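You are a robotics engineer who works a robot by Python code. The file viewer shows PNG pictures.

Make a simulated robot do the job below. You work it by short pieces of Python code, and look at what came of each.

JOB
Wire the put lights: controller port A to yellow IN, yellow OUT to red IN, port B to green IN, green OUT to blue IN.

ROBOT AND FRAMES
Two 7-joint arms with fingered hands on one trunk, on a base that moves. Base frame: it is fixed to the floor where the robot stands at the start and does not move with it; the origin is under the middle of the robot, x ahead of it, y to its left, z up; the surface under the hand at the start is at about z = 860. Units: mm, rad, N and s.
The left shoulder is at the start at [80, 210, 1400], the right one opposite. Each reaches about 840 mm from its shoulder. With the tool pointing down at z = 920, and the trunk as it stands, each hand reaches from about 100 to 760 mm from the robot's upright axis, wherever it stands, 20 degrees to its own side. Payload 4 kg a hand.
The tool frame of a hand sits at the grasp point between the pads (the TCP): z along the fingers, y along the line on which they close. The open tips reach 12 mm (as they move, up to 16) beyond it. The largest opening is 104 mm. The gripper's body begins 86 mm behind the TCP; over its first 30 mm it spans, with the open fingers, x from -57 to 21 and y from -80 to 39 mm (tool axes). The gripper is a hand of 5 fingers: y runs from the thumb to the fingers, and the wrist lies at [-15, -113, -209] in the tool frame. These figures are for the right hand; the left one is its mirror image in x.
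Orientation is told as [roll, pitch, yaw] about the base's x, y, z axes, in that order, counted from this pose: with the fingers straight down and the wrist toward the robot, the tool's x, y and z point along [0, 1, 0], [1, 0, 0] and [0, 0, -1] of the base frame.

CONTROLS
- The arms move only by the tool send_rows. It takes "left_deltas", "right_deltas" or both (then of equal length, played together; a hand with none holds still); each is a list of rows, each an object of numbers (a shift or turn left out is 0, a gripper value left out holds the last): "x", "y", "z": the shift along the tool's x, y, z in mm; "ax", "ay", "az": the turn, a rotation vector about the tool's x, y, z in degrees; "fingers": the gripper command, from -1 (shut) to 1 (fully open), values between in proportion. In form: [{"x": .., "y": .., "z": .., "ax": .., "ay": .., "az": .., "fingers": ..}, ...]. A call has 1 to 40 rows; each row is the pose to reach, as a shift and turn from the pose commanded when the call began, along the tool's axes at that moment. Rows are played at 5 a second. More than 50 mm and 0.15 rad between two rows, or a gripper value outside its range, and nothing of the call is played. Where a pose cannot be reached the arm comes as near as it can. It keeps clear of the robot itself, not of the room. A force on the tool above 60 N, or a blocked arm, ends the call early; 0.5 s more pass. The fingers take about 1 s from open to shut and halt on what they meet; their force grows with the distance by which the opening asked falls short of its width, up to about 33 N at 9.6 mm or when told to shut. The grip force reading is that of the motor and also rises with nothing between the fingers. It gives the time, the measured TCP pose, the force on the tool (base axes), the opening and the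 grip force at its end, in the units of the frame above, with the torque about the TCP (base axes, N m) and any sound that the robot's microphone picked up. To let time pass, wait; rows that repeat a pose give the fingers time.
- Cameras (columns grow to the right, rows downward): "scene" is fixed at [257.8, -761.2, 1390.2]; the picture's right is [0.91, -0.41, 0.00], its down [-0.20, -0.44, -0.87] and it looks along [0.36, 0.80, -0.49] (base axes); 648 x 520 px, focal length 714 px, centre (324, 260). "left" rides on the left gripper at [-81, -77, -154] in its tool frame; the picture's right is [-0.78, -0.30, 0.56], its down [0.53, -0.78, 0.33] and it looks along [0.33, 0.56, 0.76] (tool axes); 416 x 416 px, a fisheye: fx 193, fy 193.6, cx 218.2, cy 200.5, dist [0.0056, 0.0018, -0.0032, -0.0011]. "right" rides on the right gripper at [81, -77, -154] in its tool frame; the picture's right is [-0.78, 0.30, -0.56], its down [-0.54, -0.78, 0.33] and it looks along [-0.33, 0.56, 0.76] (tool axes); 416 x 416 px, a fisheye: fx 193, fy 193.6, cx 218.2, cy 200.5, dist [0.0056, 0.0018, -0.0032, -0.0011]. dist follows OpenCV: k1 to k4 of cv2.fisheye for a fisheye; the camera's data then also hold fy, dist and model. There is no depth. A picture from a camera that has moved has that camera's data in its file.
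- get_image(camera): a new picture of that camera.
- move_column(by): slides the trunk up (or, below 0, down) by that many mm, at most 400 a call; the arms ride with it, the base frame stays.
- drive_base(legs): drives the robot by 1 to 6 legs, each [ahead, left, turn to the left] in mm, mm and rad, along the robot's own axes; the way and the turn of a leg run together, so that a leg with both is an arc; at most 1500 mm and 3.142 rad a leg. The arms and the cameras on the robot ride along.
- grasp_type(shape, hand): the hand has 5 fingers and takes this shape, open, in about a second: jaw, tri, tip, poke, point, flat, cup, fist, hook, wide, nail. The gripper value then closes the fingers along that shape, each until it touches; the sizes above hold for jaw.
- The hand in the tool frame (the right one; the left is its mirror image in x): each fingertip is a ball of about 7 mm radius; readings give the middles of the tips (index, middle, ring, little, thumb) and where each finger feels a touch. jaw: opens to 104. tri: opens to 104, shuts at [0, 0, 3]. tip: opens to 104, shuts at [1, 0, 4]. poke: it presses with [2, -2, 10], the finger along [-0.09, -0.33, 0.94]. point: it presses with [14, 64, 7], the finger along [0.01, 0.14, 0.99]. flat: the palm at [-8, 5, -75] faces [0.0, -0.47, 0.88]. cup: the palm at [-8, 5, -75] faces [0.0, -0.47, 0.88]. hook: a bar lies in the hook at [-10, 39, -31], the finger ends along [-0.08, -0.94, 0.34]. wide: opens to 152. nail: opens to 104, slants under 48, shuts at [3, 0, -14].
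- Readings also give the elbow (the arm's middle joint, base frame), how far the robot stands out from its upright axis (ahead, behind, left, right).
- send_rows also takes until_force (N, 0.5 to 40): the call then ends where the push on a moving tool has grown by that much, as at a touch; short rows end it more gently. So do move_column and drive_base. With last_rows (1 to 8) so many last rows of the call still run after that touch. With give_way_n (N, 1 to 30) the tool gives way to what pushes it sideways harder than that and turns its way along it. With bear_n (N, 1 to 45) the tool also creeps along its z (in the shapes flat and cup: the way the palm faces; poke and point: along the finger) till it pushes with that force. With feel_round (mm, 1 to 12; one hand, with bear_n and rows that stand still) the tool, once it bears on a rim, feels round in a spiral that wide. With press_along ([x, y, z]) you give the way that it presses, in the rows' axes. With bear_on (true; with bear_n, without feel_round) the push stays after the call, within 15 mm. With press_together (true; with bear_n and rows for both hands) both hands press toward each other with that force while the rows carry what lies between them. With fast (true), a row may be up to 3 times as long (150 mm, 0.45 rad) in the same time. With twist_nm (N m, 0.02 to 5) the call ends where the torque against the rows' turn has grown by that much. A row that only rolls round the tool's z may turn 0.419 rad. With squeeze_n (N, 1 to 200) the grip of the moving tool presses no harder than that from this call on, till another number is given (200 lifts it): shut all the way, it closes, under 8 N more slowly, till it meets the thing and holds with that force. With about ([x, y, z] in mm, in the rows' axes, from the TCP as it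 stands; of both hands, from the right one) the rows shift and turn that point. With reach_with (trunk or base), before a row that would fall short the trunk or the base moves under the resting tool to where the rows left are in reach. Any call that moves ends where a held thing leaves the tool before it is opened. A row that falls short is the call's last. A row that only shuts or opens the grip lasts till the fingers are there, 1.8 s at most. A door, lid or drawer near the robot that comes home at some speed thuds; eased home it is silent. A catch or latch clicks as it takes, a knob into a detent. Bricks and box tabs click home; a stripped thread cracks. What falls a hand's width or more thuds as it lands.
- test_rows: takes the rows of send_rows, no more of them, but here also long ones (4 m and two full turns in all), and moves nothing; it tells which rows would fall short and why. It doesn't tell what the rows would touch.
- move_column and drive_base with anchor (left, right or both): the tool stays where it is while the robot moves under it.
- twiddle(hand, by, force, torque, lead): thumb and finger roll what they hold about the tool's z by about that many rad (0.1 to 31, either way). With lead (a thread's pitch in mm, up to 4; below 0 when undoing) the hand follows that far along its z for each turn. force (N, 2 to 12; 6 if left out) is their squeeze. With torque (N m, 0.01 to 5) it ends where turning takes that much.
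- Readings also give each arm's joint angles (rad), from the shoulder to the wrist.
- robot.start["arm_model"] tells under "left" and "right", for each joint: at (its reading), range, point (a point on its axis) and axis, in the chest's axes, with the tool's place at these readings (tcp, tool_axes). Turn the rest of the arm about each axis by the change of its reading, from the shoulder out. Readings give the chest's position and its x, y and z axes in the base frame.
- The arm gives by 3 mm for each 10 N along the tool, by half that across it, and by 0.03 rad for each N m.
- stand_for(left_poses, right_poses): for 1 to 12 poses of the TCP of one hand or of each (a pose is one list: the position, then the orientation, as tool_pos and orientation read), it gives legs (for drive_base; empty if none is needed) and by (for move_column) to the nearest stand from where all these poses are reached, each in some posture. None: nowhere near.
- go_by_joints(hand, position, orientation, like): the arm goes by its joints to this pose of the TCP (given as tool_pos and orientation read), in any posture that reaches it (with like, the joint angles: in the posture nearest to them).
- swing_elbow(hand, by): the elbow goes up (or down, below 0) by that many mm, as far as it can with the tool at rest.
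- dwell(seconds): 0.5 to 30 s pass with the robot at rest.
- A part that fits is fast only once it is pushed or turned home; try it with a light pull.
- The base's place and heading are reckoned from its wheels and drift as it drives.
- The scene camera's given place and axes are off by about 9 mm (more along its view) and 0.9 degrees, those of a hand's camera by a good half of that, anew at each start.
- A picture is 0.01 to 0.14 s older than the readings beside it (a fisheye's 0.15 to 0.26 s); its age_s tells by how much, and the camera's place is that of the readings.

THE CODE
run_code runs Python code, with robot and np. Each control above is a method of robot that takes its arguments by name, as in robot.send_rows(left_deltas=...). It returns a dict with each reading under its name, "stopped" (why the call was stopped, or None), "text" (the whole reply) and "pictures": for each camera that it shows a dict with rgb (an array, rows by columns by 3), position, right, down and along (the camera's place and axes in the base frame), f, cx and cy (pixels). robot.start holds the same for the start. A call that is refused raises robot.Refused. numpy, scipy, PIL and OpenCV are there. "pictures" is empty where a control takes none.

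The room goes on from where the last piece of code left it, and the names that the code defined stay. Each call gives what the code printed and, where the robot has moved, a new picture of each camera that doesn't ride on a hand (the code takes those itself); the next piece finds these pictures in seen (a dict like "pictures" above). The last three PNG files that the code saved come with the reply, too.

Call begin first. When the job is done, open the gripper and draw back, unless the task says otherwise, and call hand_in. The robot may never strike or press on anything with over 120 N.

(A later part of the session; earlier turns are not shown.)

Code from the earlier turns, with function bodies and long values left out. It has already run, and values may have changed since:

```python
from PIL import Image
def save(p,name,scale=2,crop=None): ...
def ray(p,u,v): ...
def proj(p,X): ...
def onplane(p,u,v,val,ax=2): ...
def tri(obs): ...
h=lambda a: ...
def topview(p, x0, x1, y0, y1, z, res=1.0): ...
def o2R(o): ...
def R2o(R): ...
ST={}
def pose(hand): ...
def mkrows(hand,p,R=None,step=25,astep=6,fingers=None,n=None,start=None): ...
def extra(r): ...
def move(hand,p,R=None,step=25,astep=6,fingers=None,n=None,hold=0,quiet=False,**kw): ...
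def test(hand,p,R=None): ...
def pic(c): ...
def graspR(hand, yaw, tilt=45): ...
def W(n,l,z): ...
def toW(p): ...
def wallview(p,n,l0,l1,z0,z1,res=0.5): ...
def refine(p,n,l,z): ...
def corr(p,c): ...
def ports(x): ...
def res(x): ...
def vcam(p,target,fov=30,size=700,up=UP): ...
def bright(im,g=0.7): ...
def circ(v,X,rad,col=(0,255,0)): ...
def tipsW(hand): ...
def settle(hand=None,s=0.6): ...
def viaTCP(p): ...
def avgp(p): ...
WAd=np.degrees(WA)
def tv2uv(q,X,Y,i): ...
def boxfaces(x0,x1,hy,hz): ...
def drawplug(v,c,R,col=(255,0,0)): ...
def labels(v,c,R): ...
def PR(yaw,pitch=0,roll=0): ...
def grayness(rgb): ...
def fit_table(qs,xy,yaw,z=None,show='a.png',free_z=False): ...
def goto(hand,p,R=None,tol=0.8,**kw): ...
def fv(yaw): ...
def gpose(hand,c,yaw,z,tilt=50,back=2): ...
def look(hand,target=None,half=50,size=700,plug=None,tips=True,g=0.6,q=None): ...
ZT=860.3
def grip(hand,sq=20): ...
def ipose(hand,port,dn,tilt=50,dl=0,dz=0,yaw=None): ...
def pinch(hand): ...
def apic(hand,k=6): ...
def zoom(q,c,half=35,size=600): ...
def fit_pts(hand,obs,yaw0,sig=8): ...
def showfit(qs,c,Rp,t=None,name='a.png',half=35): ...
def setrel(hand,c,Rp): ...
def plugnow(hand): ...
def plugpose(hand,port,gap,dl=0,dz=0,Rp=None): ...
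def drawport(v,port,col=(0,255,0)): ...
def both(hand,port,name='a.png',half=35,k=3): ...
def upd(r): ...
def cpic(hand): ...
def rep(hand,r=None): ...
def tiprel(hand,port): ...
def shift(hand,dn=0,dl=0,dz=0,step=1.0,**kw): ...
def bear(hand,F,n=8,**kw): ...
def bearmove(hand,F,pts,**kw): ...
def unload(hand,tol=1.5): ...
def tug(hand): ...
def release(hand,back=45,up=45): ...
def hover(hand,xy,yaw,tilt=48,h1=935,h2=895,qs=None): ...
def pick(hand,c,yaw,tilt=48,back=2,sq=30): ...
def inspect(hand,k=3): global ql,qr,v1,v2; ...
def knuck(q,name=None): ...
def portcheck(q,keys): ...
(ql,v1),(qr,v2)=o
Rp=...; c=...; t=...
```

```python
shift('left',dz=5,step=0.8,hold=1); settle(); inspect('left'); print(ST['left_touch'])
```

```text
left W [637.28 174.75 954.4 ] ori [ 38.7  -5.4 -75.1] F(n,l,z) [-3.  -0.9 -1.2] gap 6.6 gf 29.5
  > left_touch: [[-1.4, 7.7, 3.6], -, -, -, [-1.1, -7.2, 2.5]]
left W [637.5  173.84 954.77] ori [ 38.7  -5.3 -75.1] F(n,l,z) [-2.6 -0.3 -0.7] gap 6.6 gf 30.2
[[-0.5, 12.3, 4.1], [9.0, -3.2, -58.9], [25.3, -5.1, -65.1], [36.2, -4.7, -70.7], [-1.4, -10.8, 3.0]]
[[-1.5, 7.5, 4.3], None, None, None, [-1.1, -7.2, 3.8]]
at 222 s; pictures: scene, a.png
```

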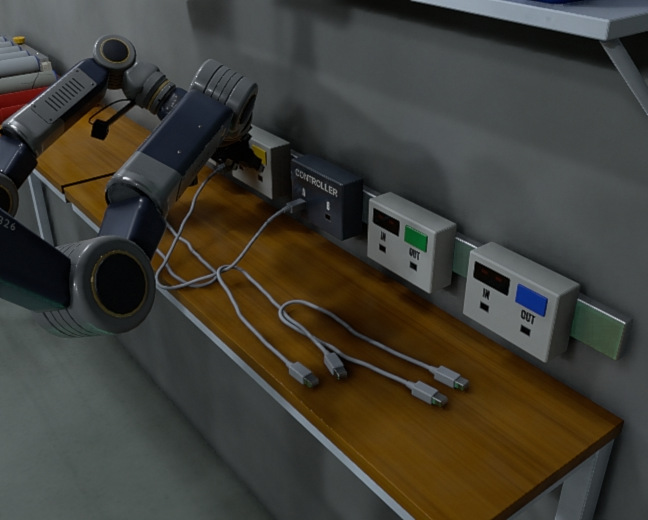

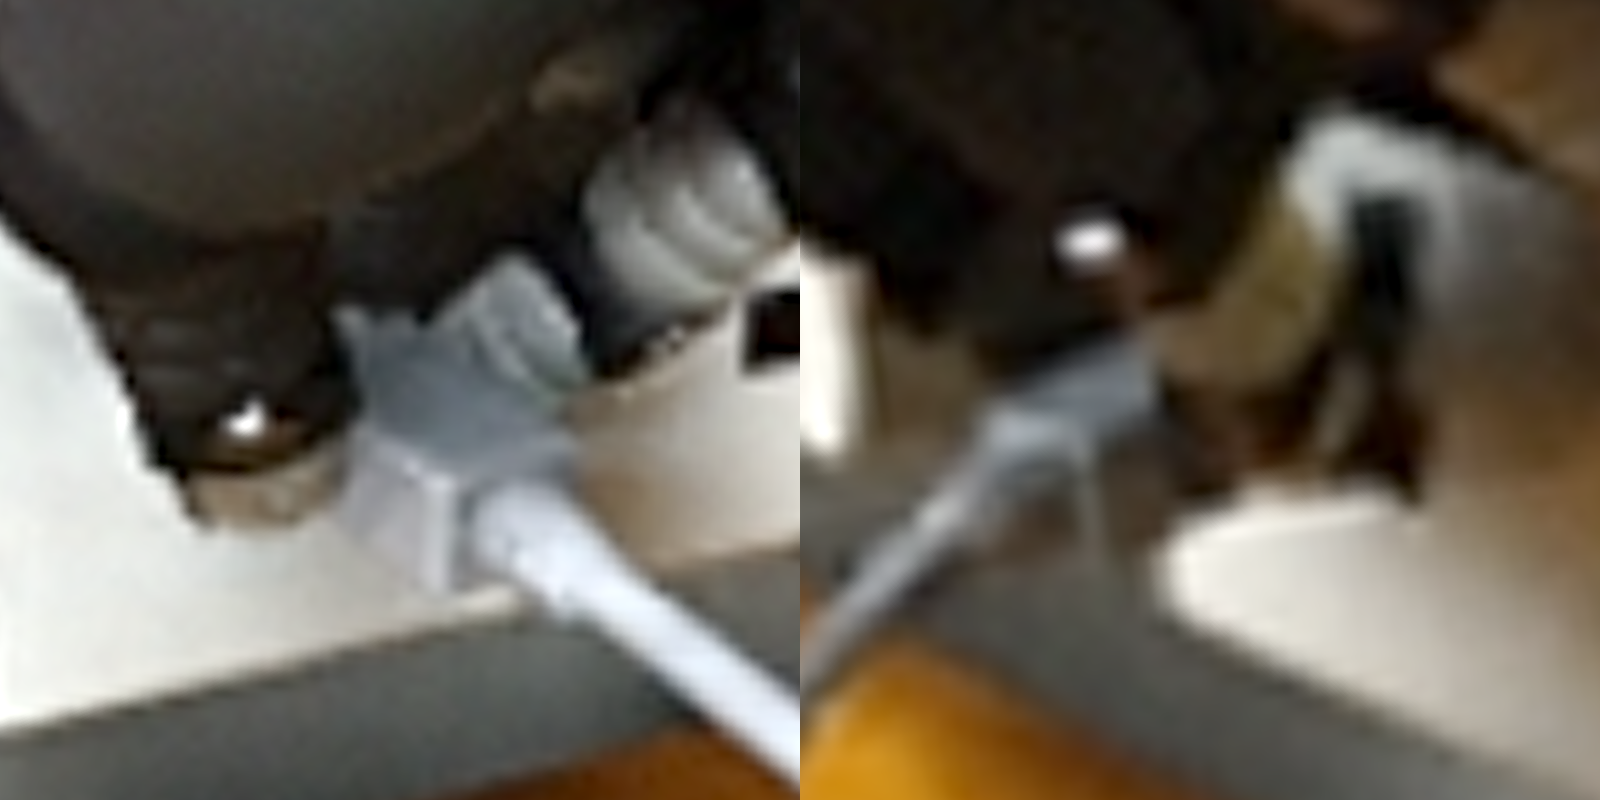

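```python
r=upd(robot.send_rows(left_deltas=[{'fingers':-1}],squeeze_n=200))
shift('left',dn=-4,step=1,hold=0,quiet=True); shift('left',dz=-7.5,step=1.5,hold=1); settle(); inspect('left'); print(ST['left_touch'])
```

```text
left W [635.32 173.74 947.  ] ori [ 38.8  -5.4 -75.1] F(n,l,z) [-0.1  0.5 -0.3] gap 8.0 gf 14.9
  > left_touch: [[-0.8, 8.0, 3.6], -, -, -, [0.2, -8.0, 2.8]]
left W [635.05 173.47 947.44] ori [ 38.8  -5.4 -75. ] F(n,l,z) [ 0.5 -0.7 -0.4] gap 8.0 gf 14.5
[[-1.2, 11.6, 5.0], [8.8, -2.2, -59.7], [24.2, -3.9, -66.3], [36.9, -4.7, -71.0], [-0.7, -11.4, 2.7]]
[[-1.1, 8.6, 3.0], None, None, None, [0.2, -6.6, 3.3]]
at 226 s; pictures: scene, a.png
```

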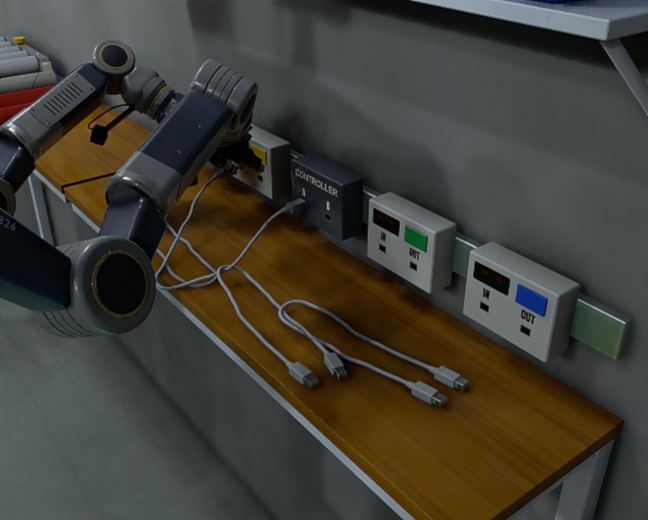

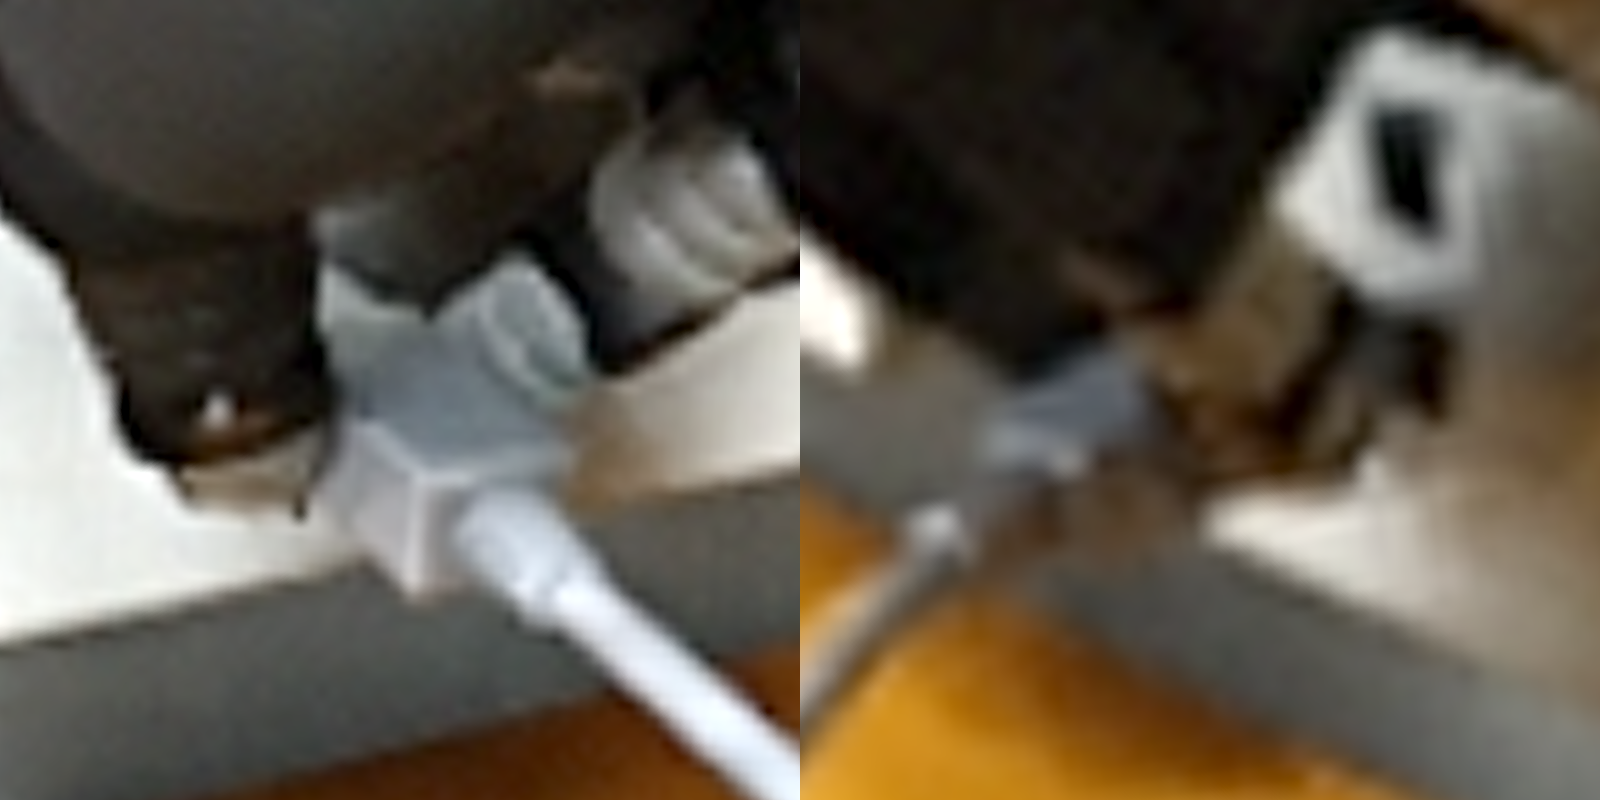

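```python
c,Rp,t=fit_pts('left',[(v1,'rtl',(420,477)),(v1,'rtr',(572,450)),(v1,'rbl',(412,602)),(v1,'boot',(562,595)),(v1,'ftr',(425,325)),(v2,'rtl',(185,435)),(v2,'rtr',(275,460)),(v2,'rbr',(290,585)),(v2,'boot',(130,540))],WAd)
showfit([ql,qr],c,Rp,t); setrel('left',c,Rp); print(tiprel('left','yIN'))
portcheck(qr,['yOUT','B']); portcheck(ql,['rOUT','rIN'])
```

```text
c [632.24 173.32 940.29] ypr [11.59  6.51 -0.27] pinch in plug [ 4.88 -0.17  3.04] shifts [-0.06  0.08 -0.16 -0.47  0.26 -0.15] cost 5.821320376657135
res [  1.   2.   1.  -1.   2.   6.  -7.  -7.   3.  -2.  -8. -19.   1.   1.   1.   4.   8.   2.]
[-4.5  -0.28 -0.32]
yOUT seen - model: dl 2.0 dz -1.5
B seen - model: dl 0.6 dz -0.9
rOUT seen - model: dl -0.2 dz -1.0
rIN seen - model: dl -0.1 dz -1.1
at 226 s; pictures: a.png
```

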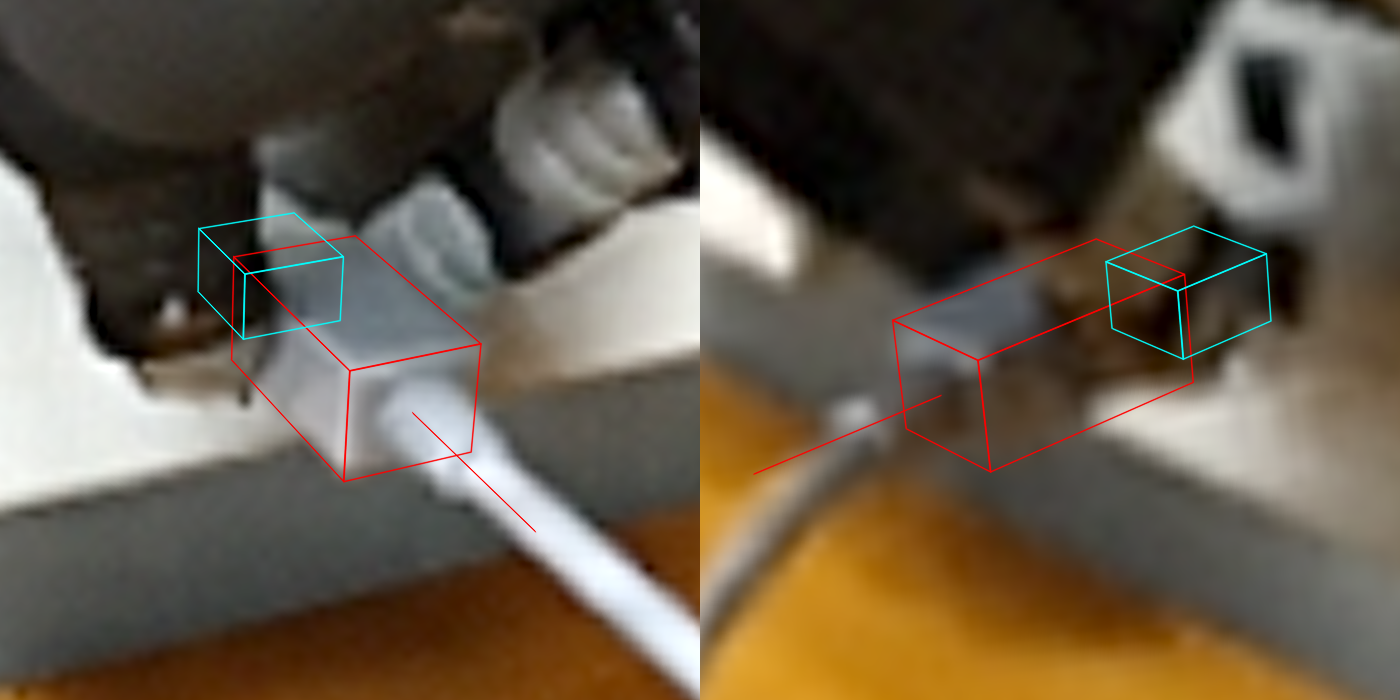

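```python
shift('left',dz=-1.7,dl=0.2,hold=1,quiet=True)
r=shift('left',dn=10,dz=0.6,step=0.7,until_force=3); print(tiprel('left','yIN'))
settle(); inspect('left'); print(tiprel('left','yIN'))
```

```text
left W [639.   174.17 947.1 ] ori [ 38.7  -5.4 -75.1] F(n,l,z) [-2.   0.3 -0.3] gap 6.4 gf 28.7
  > left_touch: [[-1.9, 8.2, 4.3], -, -, -, [-0.9, -6.7, 2.7]]
  > stopped in row 10 (left hand): the force on the tool changed by as much as was asked; the commanded pose now lies on the row's line, as far along as the tool got
[-0.56  0.38 -0.69]
left W [638.29 173.34 947.07] ori [ 38.8  -5.3 -75.1] F(n,l,z) [-1.6  0.2 -1.3] gap 6.9 gf 24.6
[[-1.2, 10.7, 3.5], [9.3, -1.9, -59.1], [25.1, -2.6, -65.6], [36.9, -4.7, -71.0], [-0.9, -12.3, 2.6]]
[-1.27 -0.41 -0.71]
at 232 s; pictures: scene, a.png
```

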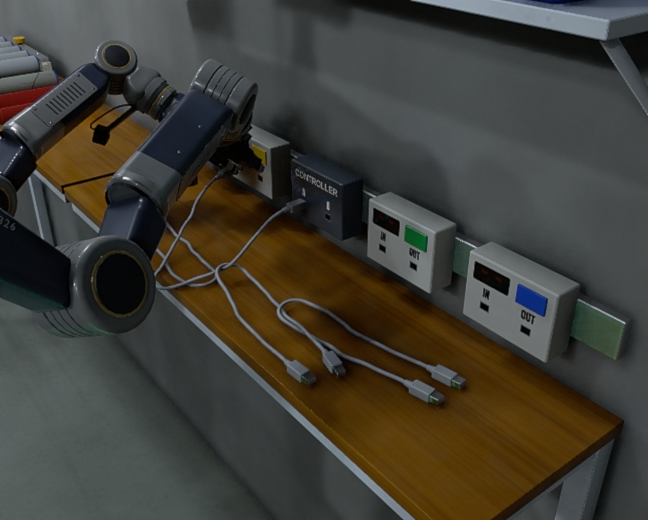

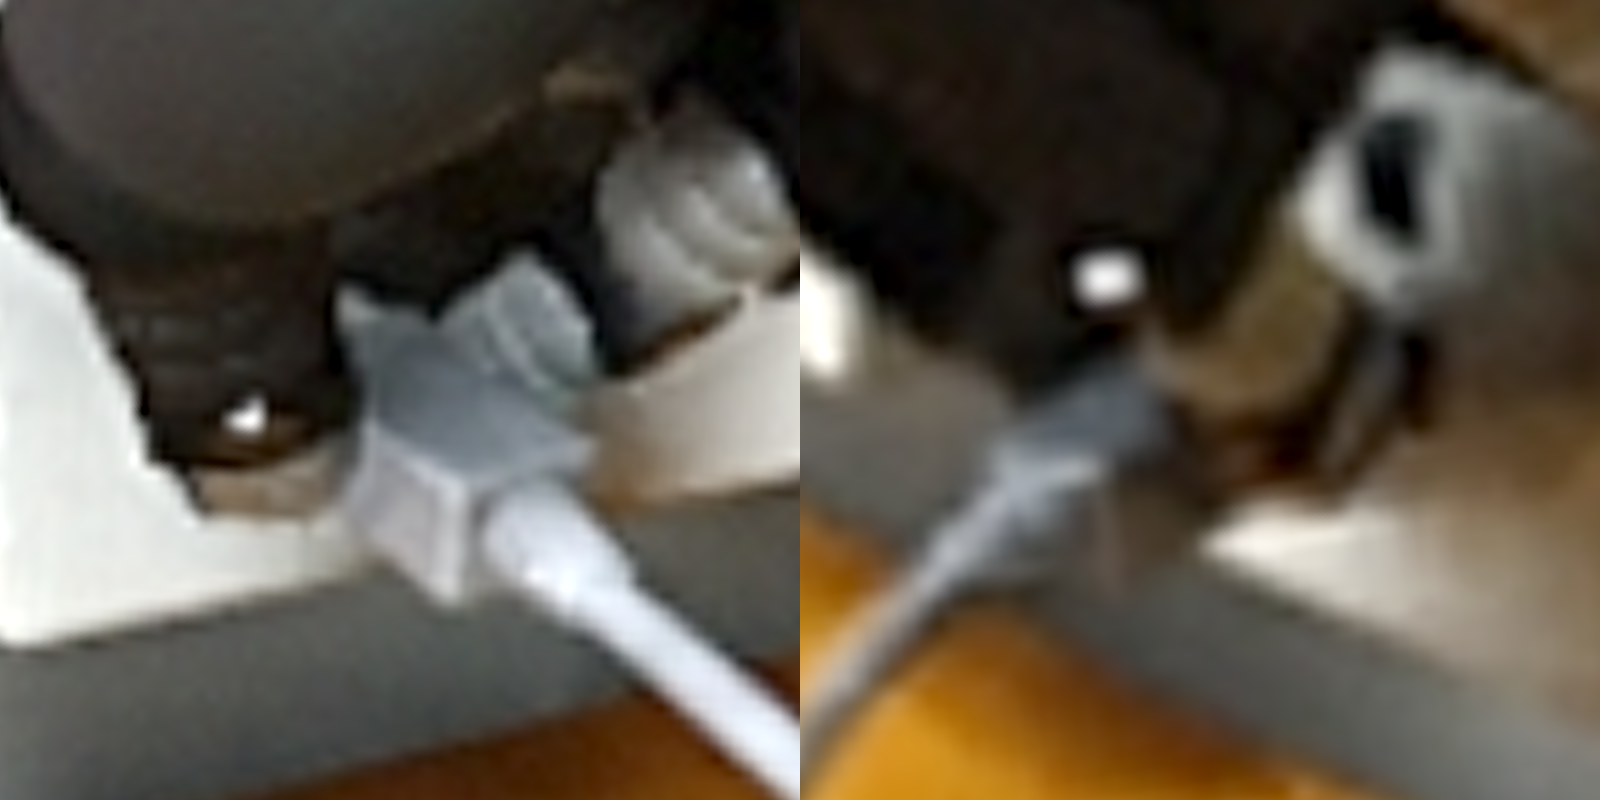

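```python
def pivot(hand,dyaw=0,dpitch=0,droll=0,dn=0,dl=0,dz=0,n=6,about=None,**kw):
    p0,R=pose(hand); c,Rp=plugnow(hand); tip=c+25*Rp[:,0] if about is None else about
    D=PR(WAd)@PR(dyaw,dpitch,droll)@PR(WAd).T
    return move(hand,tip+D@(p0-tip)+W(dn,dl,dz),D@R,n=n,**kw)
pivot('left',dyaw=-4,droll=5,dn=0.8,dz=1.5,hold=1)
r=shift('left',dn=8,dz=1.0,step=0.6,until_force=5); print(tiprel('left','yIN'))
settle(); inspect('left'); print(tiprel('left','yIN'))
```

```text
left W [638.54 176.32 947.7 ] ori [ 38.7  -0.5 -79.2] F(n,l,z) [-3.1 -1.3  0. ] gap 7.9 gf 32.8
  > left_touch: [[-0.9, 9.1, 3.5], -, -, -, [-0.7, -6.3, 3.5]]
left W [639.78 175.44 949.3 ] ori [ 38.3  -0.4 -79.3] F(n,l,z) [-3.   0.2 -1.2] gap 7.7 gf 32.9
  > left_touch: [[-1.2, 8.8, 4.0], -, -, -, [-1.7, -6.4, 2.7]]
  > stopped in row 8 (left hand): the force on the tool changed by as much as was asked; the commanded pose now lies on the row's line, as far along as the tool got
[0.1  0.43 1.22]
left W [639.5  175.38 948.48] ori [ 38.8  -0.2 -78.9] F(n,l,z) [-2.9 -0.1 -1.2] gap 7.7 gf 33.3
[[-1.2, 13.5, 4.1], [9.0, -2.1, -59.3], [25.2, -3.8, -65.4], [36.9, -4.7, -71.0], [-0.6, -10.4, 1.3]]
[-0.13  0.56  0.6 ]
at 237 s; pictures: scene, a.png
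```

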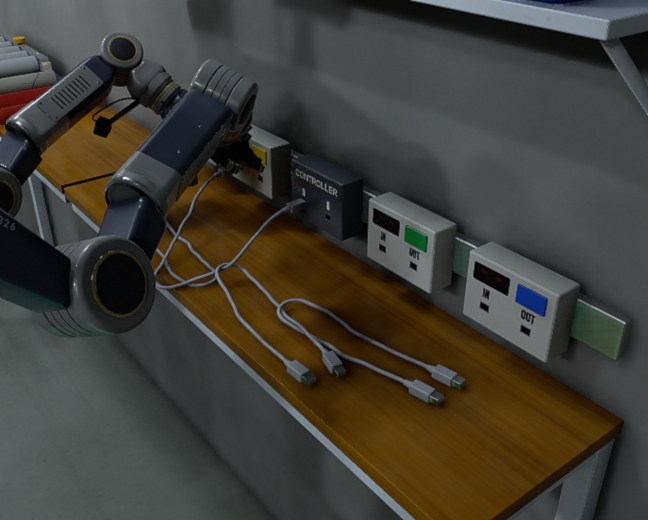

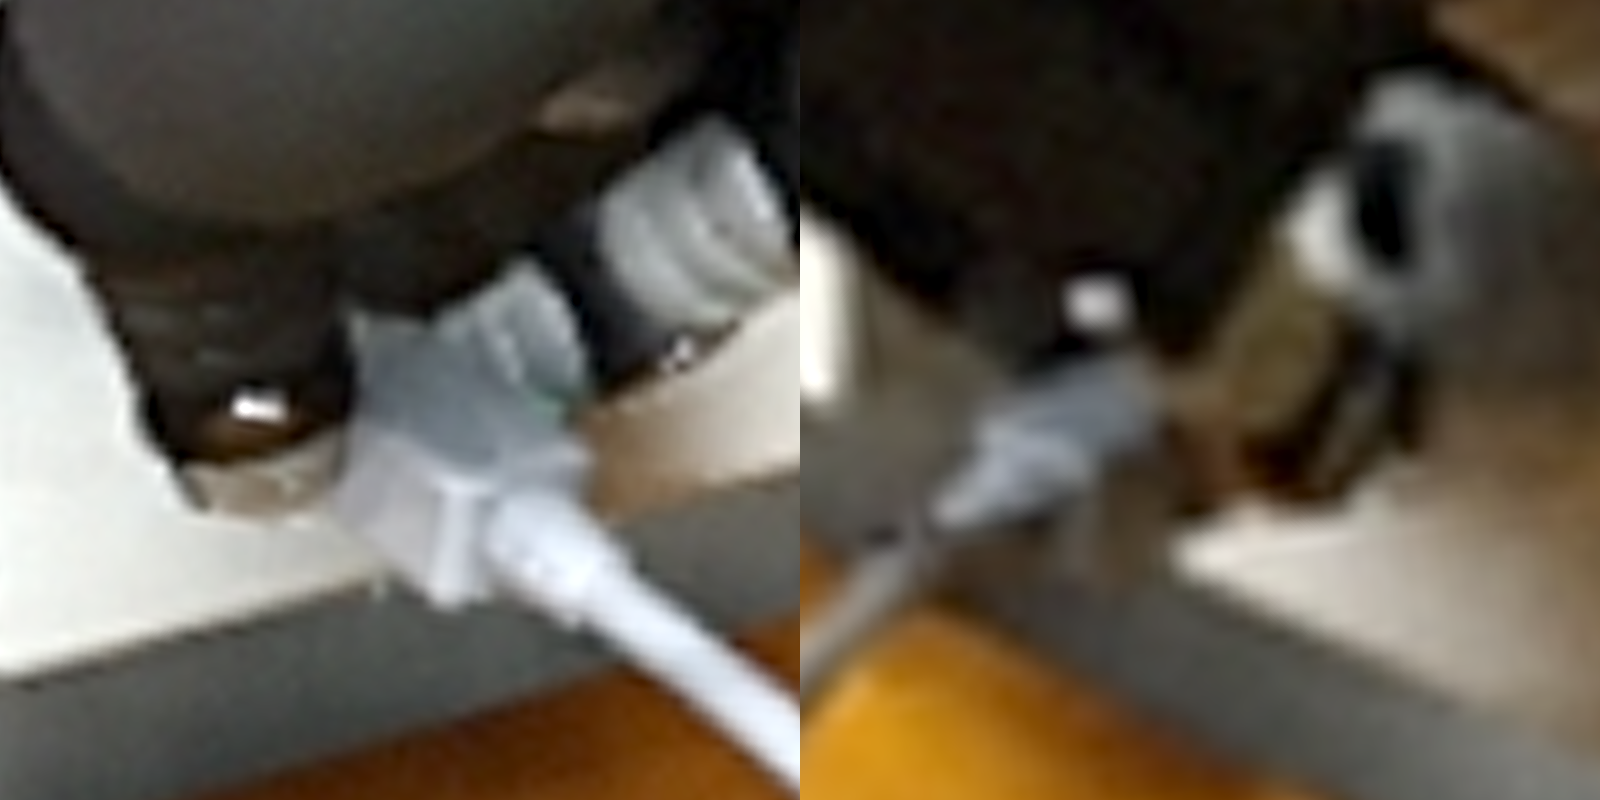

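```python
shift('left',dn=-30,step=4)
goto('right',W(605,20,1010),graspR('right',WAd+10,45),tol=3)
move('left',W(606,175,890),graspR('left',WAd,42),step=6,astep=2)
r=shift('left',dz=-25,step=2,until_force=2.5); print([toW(a) for a in tipsW('left')])
r=upd(robot.send_rows(left_deltas=[{'fingers':-0.75},{'fingers':-0.6},{'fingers':-0.45},{'fingers':-0.45}])); extra(r)
shift('left',dz=50,dn=-5,step=8,hold=1); settle()
q=cpic('left'); save(q,'cam.png',2.5)
print(fit_table([q],W(603,175,0)[:2],WAd))
```

```text
left W [612.02 177.14 947.5 ] ori [ 39.   -0.2 -78.8] F(n,l,z) [-0.2 -0.1  0.4] gap 7.7 gf 14.4
  > left_touch: [[-1.9, 7.7, 3.9], -, -, -, [-5.1, -9.4, 3.3]]
right W [ 603.95   21.43 1009.9 ] ori [-45.    0.2 112. ] F(n,l,z) [ 0.7 -0.2 -0.6] gap 16.0 gf 0.0
left W [605.72 173.59 890.2 ] ori [ 41.6   0.  -78.3] F(n,l,z) [-0.5  0.4  0.4] gap 7.8 gf 14.8
  > left_touch: [[-1.8, 7.2, 4.6], -, -, -, [-1.0, -8.3, 3.6]]
left W [605.46 174.26 872.7 ] ori [ 41.6   0.1 -78.3] F(n,l,z) [-0.3 -0.6 -0.6] gap 7.3 gf 19.5
  > left_touch: [[-0.8, 6.8, 4.1], -, -, -, [-0.6, -7.9, 3.9]]
  > stopped in row 12 (left hand): the force on the tool changed by as much as was asked; the commanded pose now lies on the row's line, as far along as the tool got
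[array([607.41, 162.75, 868.87]), array([605.66, 187.76, 869.46])]
left W [602.05 174.58 922.  ] ori [ 41.7   0.1 -78.3] F(n,l,z) [-0.4 -0.   0.3] gap 29.0 gf 0.1
(array([552.84, 294.43, 866.3 ]), np.float64(45.360497197022255))
at 252 s; pictures: scene, cam.png, a.png
```

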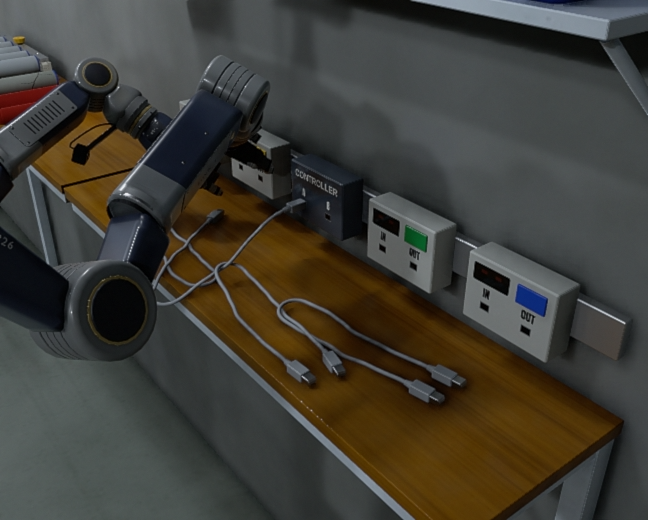

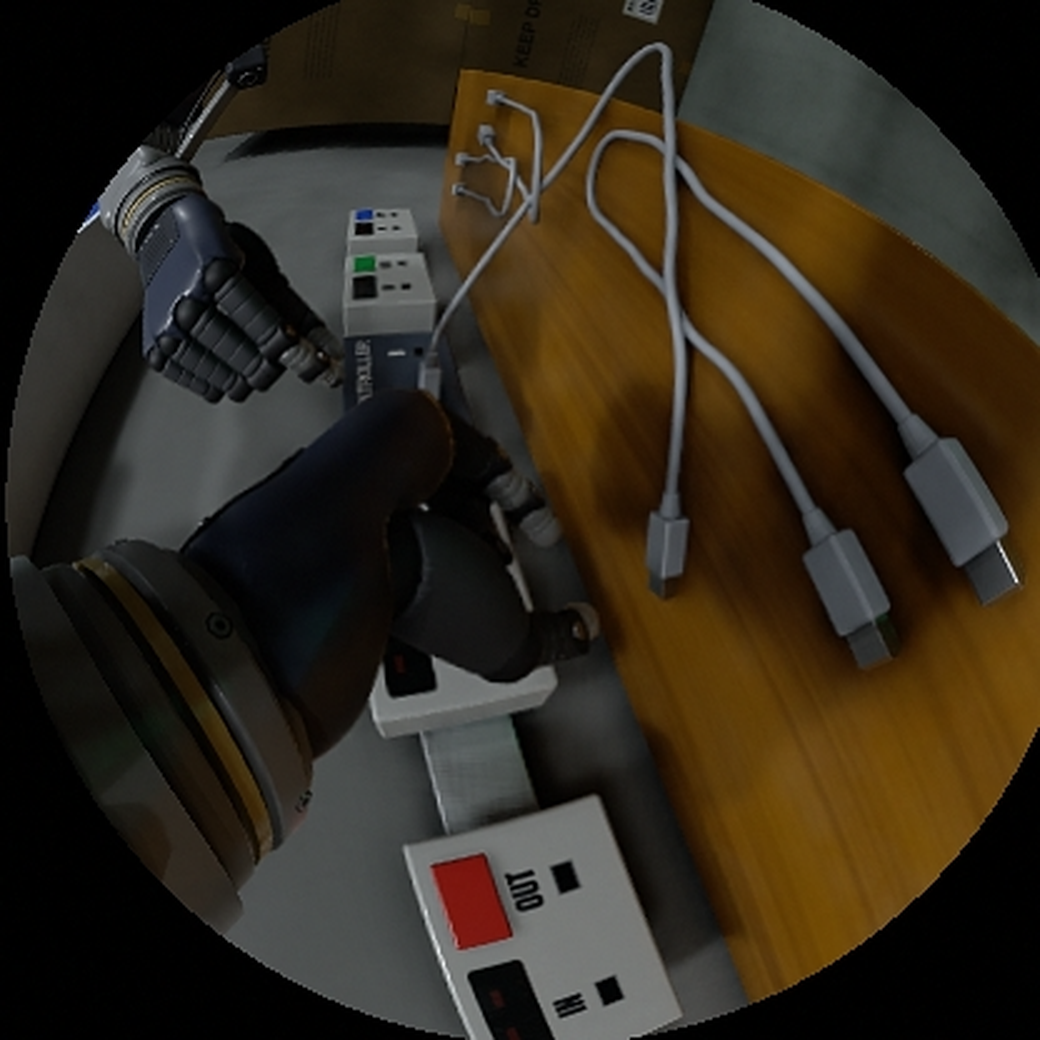

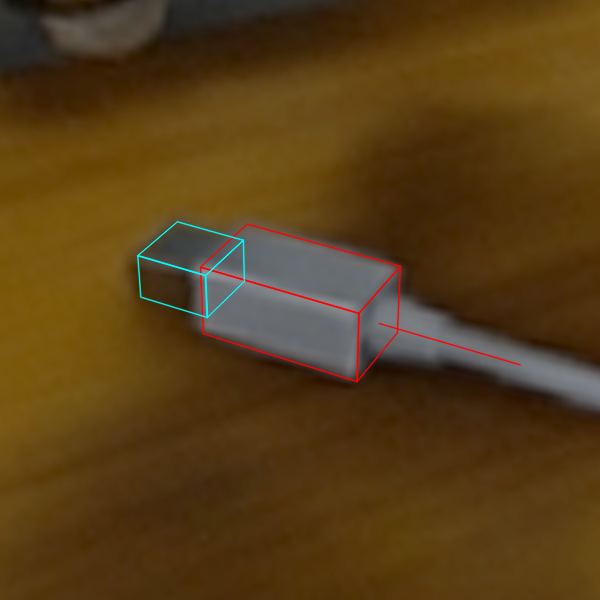

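```python
q0=q
v=zoom(q0,onplane(q0,975/2.5,545/2.5,ZT+6),25,700); Image.fromarray(v['rgb']).save('b.png')
goto('right',W(600,-110,1010),graspR('right',WAd+10,45),tol=3)
c,yaw=hover('left',(552.8,294.4),45,tilt=50,h1=925)
```

```text
right W [ 600.86 -109.37 1010.8 ] ori [-45.1  -0.1 112.6] F(n,l,z) [-0.2 -0.6 -0.2] gap 16.0 gf 0.1
left W [599.33 168.62 927.1 ] ori [ 50.   -0.2 -45.1] F(n,l,z) [0.4 0.  0.2] gap 28.0 gf 0.0
fit1 [552.69 296.89 866.3 ] 44.10201378390144
left W [597.21 170.62 896.5 ] ori [ 49.9  -0.1 -46.1] F(n,l,z) [-0.5 -0.5  0. ] gap 28.0 gf 0.1
fit2 [551.47 295.61 866.3 ] 44.67878427745393 [601.47 172.48 866.3 ]
at 261 s; pictures: scene, b.png, a.png, cam.png
```

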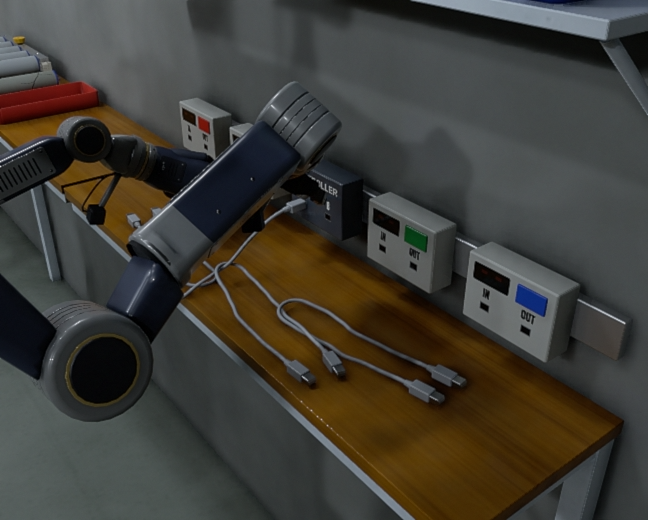

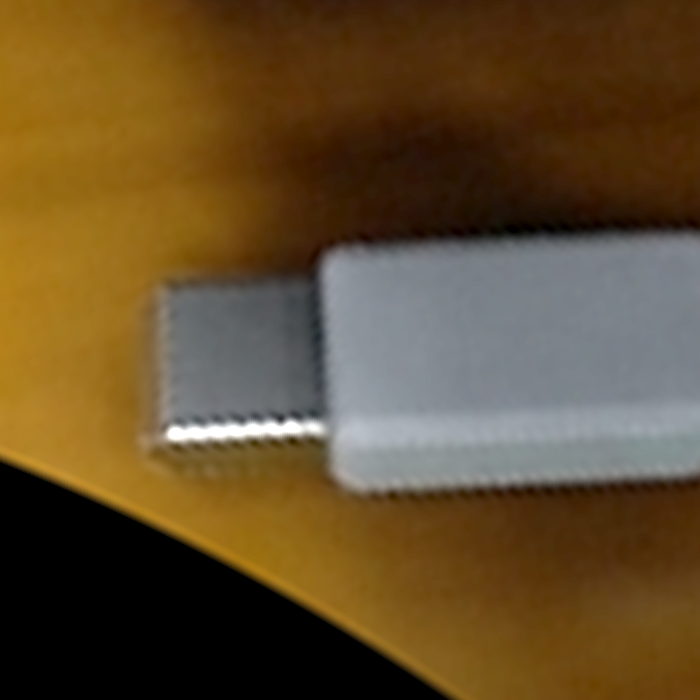

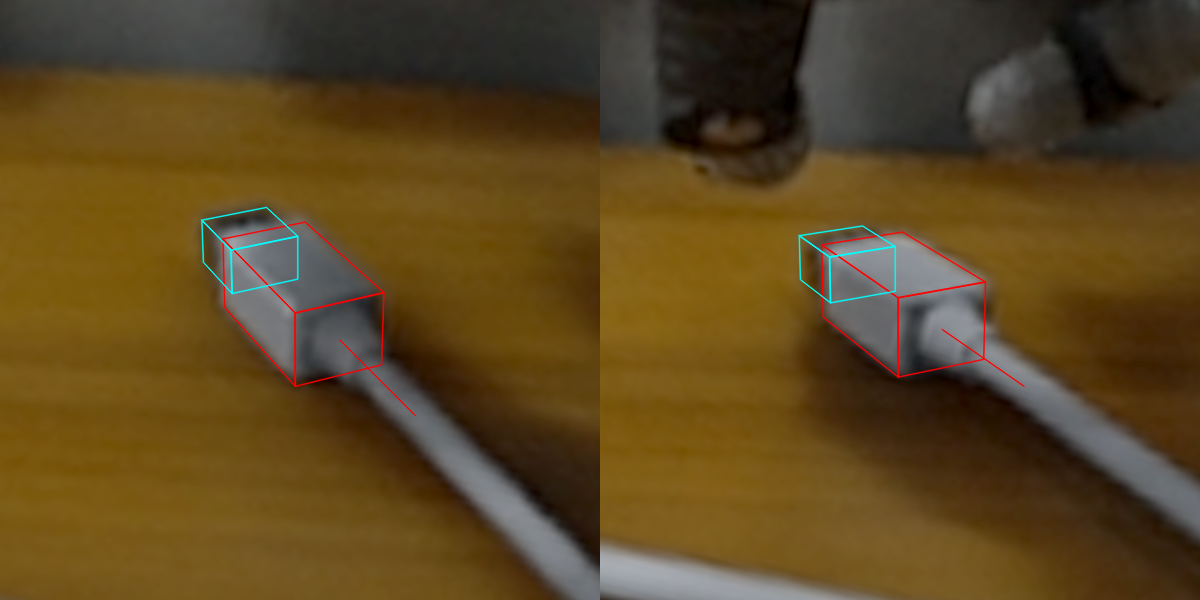

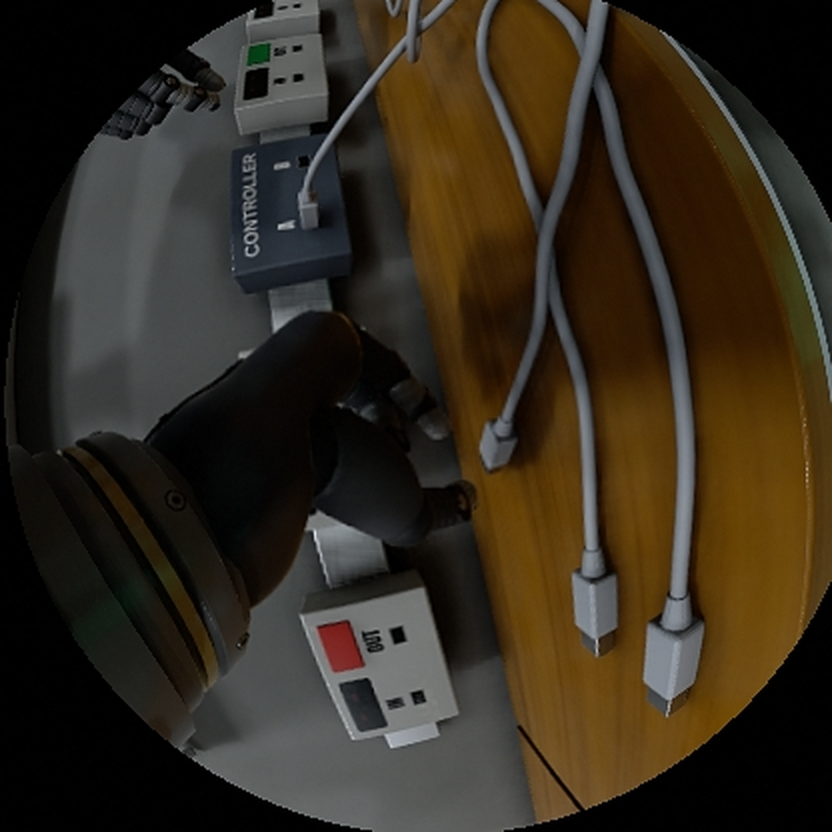

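```python
goto('right',W(600,-10,990),graspR('right',WAd+10,45),tol=3)
p,R=gpose('left',c,yaw,864,50,back=6.5)
r=move('left',p,R,step=3,until_force=2.5); settle(); 
ql=apic('left',2); qr=apic('right',2); print([toW(a) for a in tipsW('left')], PR(yaw).T@(pinch('left')-c))
showfit([ql,qr],c,PR(yaw))
```

```text
right W [600.27  -8.88 988.9 ] ori [-45.3  -0.1 112.1] F(n,l,z) [-0.4 -0.3  0.4] gap 16.0 gf 0.0
left W [595.89 167.83 871.4 ] ori [ 50.1   0.2 -45.3] F(n,l,z) [ 0.2  0.6 -0.1] gap 22.8 gf 6.9
  > left_touch: [[-2.3, 8.6, 3.6], -, -, -, [-0.4, -7.1, 2.5]]
  > stopped in row 11 (left hand): the force on the tool changed by as much as was asked; the commanded pose now lies on the row's line, as far along as the tool got
[array([607.19, 154.19, 867.26]), array([588.07, 183.98, 868.66])] [-5.06 -0.8   1.66]
at 267 s; pictures: scene, a.png
```

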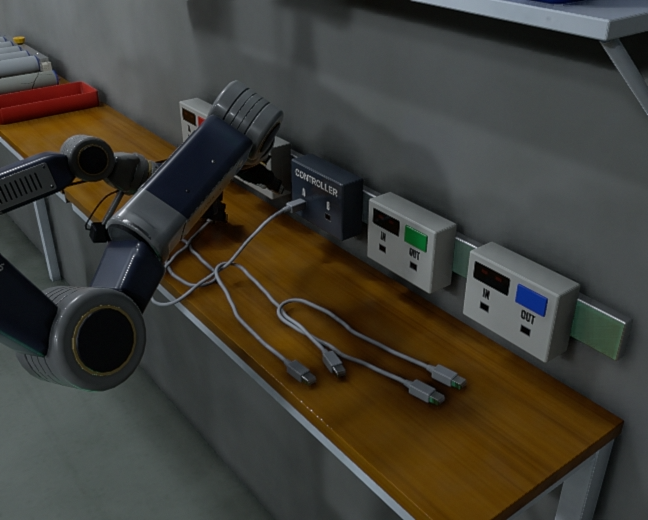

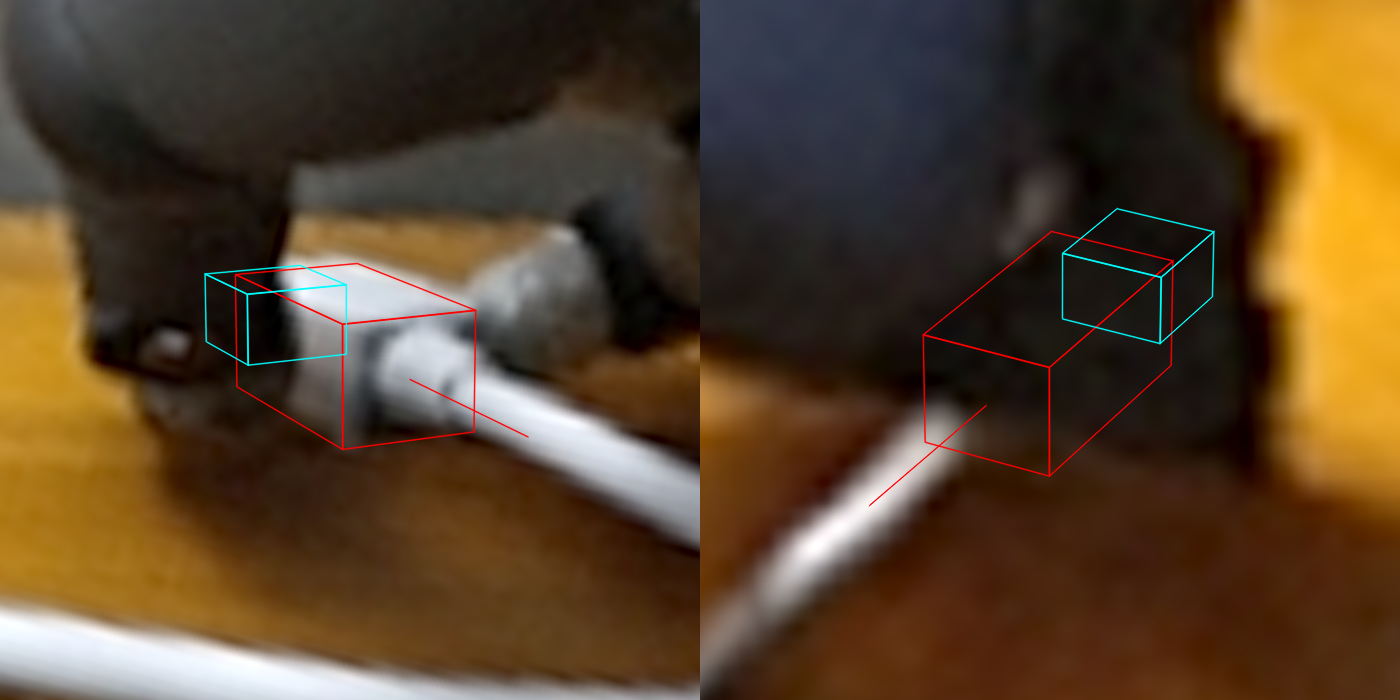

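```python
print(ST['left_fingertips'],ST.get('left_touch'),ST['left_finger_gap'],ST['left_finger_force'])
print(r['text'])
```

```text
[[-0.4, 17.9, 4.1], [8.7, -3.8, -52.7], [24.4, -6.1, -59.2], [36.6, -7.0, -66.3], [0.5, -17.5, 3.2]] [[-2.3, 8.6, 3.6], None, None, None, [-0.4, -7.1, 2.5]] 20.9 0.0
t: 266.3
left_tool_pos: [547.0, 289.9, 871.4]
left_orientation: [0.875, 0.004, -0.791]
left_ft_force: [0.1, 0.6, -0.1]
left_ft_torque: [0.02, -0.01, 0.02]
left_finger_gap: 22.8
left_finger_force: 6.9
left_shape: tip
left_fingertips: [[-1.3, 14.5, 2.1], [9.0, -4.6, -51.0], [25.0, -7.3, -58.7], [35.4, -8.1, -63.3], [-1.3, -13.0, 1.9]]
left_touch: [[-2.3, 8.6, 3.6], -, -, -, [-0.4, -7.1, 2.5]]
left_joint angles: [0.295, 0.031, -0.108, 1.696, 0.243, -0.716, -1.382]
left_elbow: [70.2, 207.7, 948.9]
right_tool_pos: [588.7, 118.1, 988.8]
right_orientation: [-0.79, -0.001, 1.956]
right_ft_force: [-0.3, -0.1, -0.1]
right_ft_torque: [-0.02, 0.02, 0.03]
right_finger_gap: 16.0
right_finger_force: 0.1
right_shape: tip
right_fingertips: [[0.7, 14.4, 3.9], [-9.2, -2.7, -46.7], [-24.5, -7.1, -54.4], [-37.2, -8.8, -61.8], [-0.3, -14.7, 3.2]]
right_joint angles: [-0.091, 0.778, -0.499, 1.243, 0.918, -1.114, -1.665]
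right_elbow: [276.3, -201.4, 1025.2]
left joints allow a turn about the tool's z of: [1.92, -0.349]
trunk travel left (down, up): [-626.0, 214.0]
robot x, y, heading: [-0.8, 0.0, -0.001]
stands out: [609.0, 270.0, 312.0, 280.0]
chest position: [3.8, 0.4, 1251.0]
chest axes: [[1.0, 0.0, -0.0025], [0.0, 1.0, -0.0005], [0.0025, 0.0005, 1.0]]
stopped in row 11 (left hand): the force on the tool changed by as much as was asked; the commanded pose now lies on the row's line, as far along as the tool got
at 267 s; pictures: none, as the robot has not moved
```

```python
grip('left',200)
shift('left',dz=40,step=8)
p,R=ipose('left','yIN',58,tilt=48,dz=1); goto('left',p,R,step=8,astep=3)
goto('right',W(612,55,1005),graspR('right',WAd+12,45),tol=3); settle()
inspect('left')
```

```text
left W [595.76 168.17 870.4 ] ori [ 50.1   0.2 -45.3] F(n,l,z) [-0.1 -0.4  0. ] gap 14.7 gf 6.1
left W [595.73 168.07 870.4 ] ori [ 50.1   0.2 -45.3] F(n,l,z) [-0.6 -0.1  0.1] gap 10.9 gf 33.3
  > left_touch: [[-1.5, 9.3, 2.4], -, -, -, [0.0, -6.0, 1.8]]
[[-1.0, 12.6, 2.9], [9.1, -4.1, -57.2], [24.4, -6.1, -64.5], [36.8, -5.7, -70.2], [0.5, -10.1, 2.4]]
left W [595.64 168.09 911.4 ] ori [ 50.1   0.2 -45.3] F(n,l,z) [-0.3  0.1 -0.5] gap 10.9 gf 33.5
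  > left_touch: [[-1.1, 9.4, 3.2], -, -, -, [0.0, -6.6, 1.4]]
left W [601.37 173.3  944.9 ] ori [ 48.    0.3 -77.9] F(n,l,z) [-0.3  0.3  0.6] gap 10.8 gf 33.3
right W [ 613.68   53.7  1006.4 ] ori [-45.   -0.1 113.9] F(n,l,z) [-0.2 -0.1  0.5] gap 16.0 gf 0.1
left W [601.16 173.07 944.64] ori [ 47.9   0.3 -78. ] F(n,l,z) [ 0.1 -0.4 -0.6] gap 10.8 gf 33.0
[[-1.0, 12.6, 2.9], [8.6, -2.0, -59.4], [24.5, -3.5, -64.8], [37.1, -5.0, -71.4], [0.5, -10.1, 2.4]]
at 276 s; pictures: scene, a.png
```

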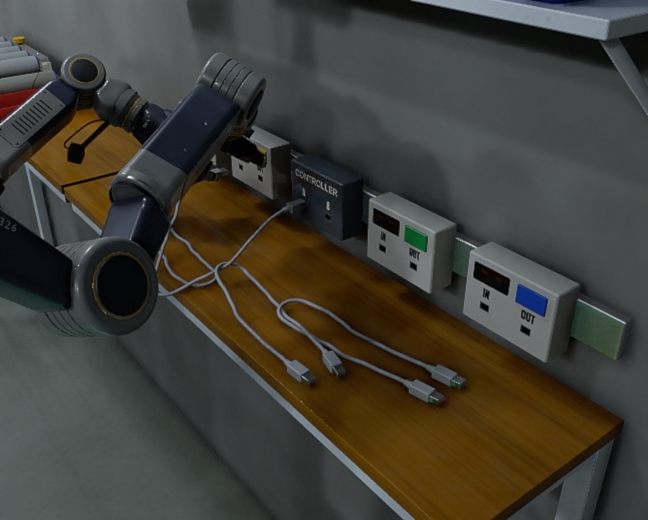

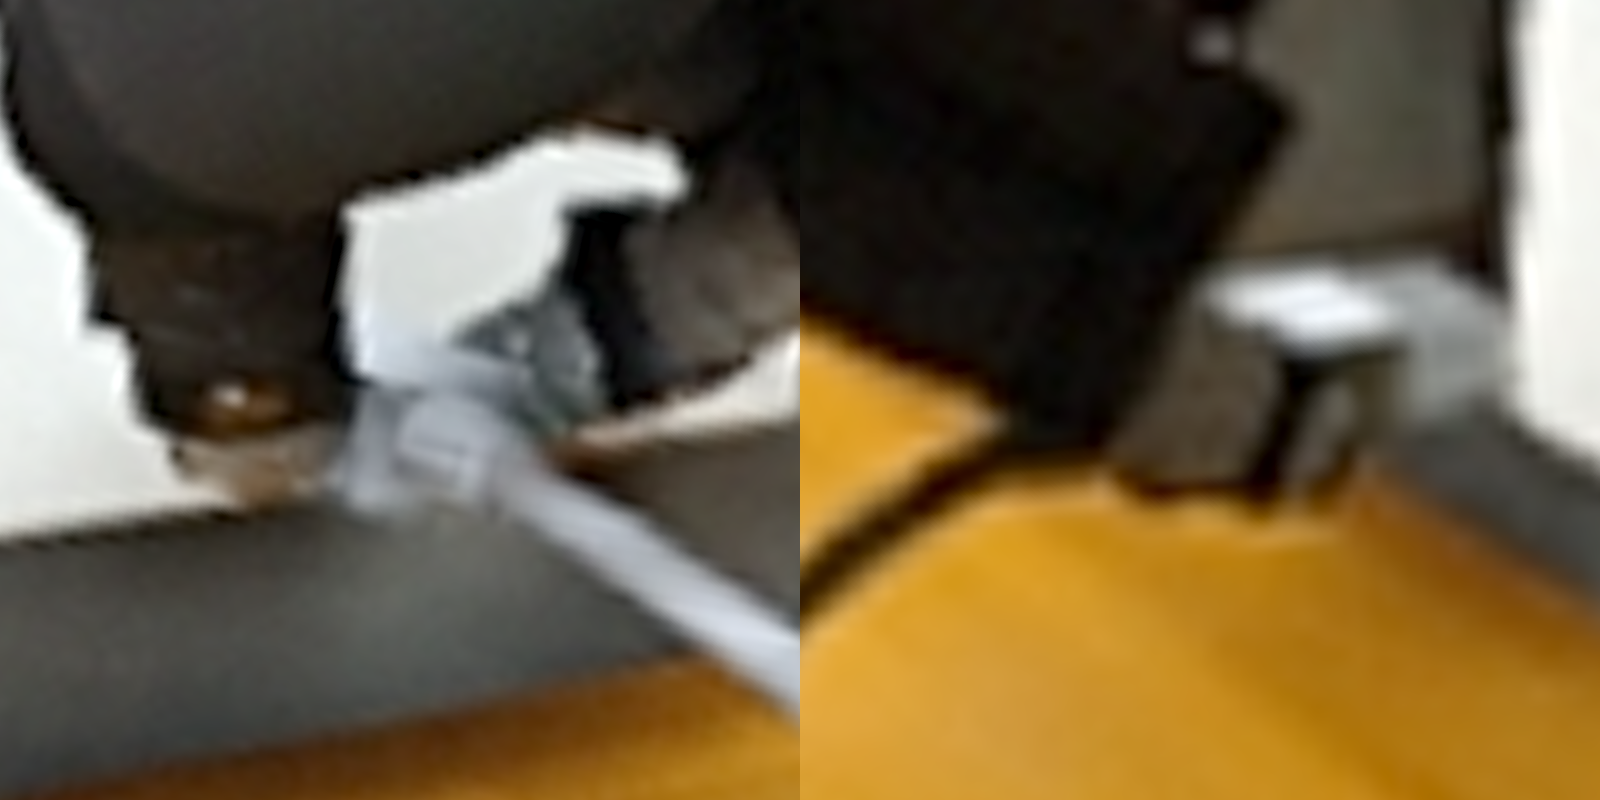

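```python
c,Rp,t=fit_pts('left',[(v1,'rtl',(372,385)),(v1,'rtr',(522,380)),(v1,'rbl',(358,517)),(v1,'boot',(505,472)),(v1,'ftr',(398,320)),(v2,'ftl',(518,265)),(v2,'ftr',(607,328)),(v2,'ttl',(637,255)),(v2,'ttr',(715,322))],WAd)
showfit([ql,qr],c,Rp,t); setrel('left',c,Rp); print(tiprel('left','yIN'))
portcheck(qr,['yIN','yOUT','B']); portcheck(ql,['rOUT','rIN'])
```

```text
c [606.46 172.06 941.27] ypr [10.54  0.24  6.78] pinch in plug [-3.49 -0.17  1.45] shifts [-0.02  0.12 -0.32  0.26  0.28  1.98] cost 4.30128385729032
res [ 4. -7.  3. -1.  3.  1. -5.  8. -4. -5.  4. -3. -0.  1.  2. 14. -8. -2.]
[-30.13  -2.    -2.07]
yIN seen - model: dl -0.5 dz -0.8
yOUT seen - model: dl -0.7 dz -0.8
B seen - model: dl 0.2 dz -0.0
rOUT seen - model: dl 0.2 dz -1.3
rIN seen - model: dl -0.1 dz -1.2
at 276 s; pictures: a.png
```

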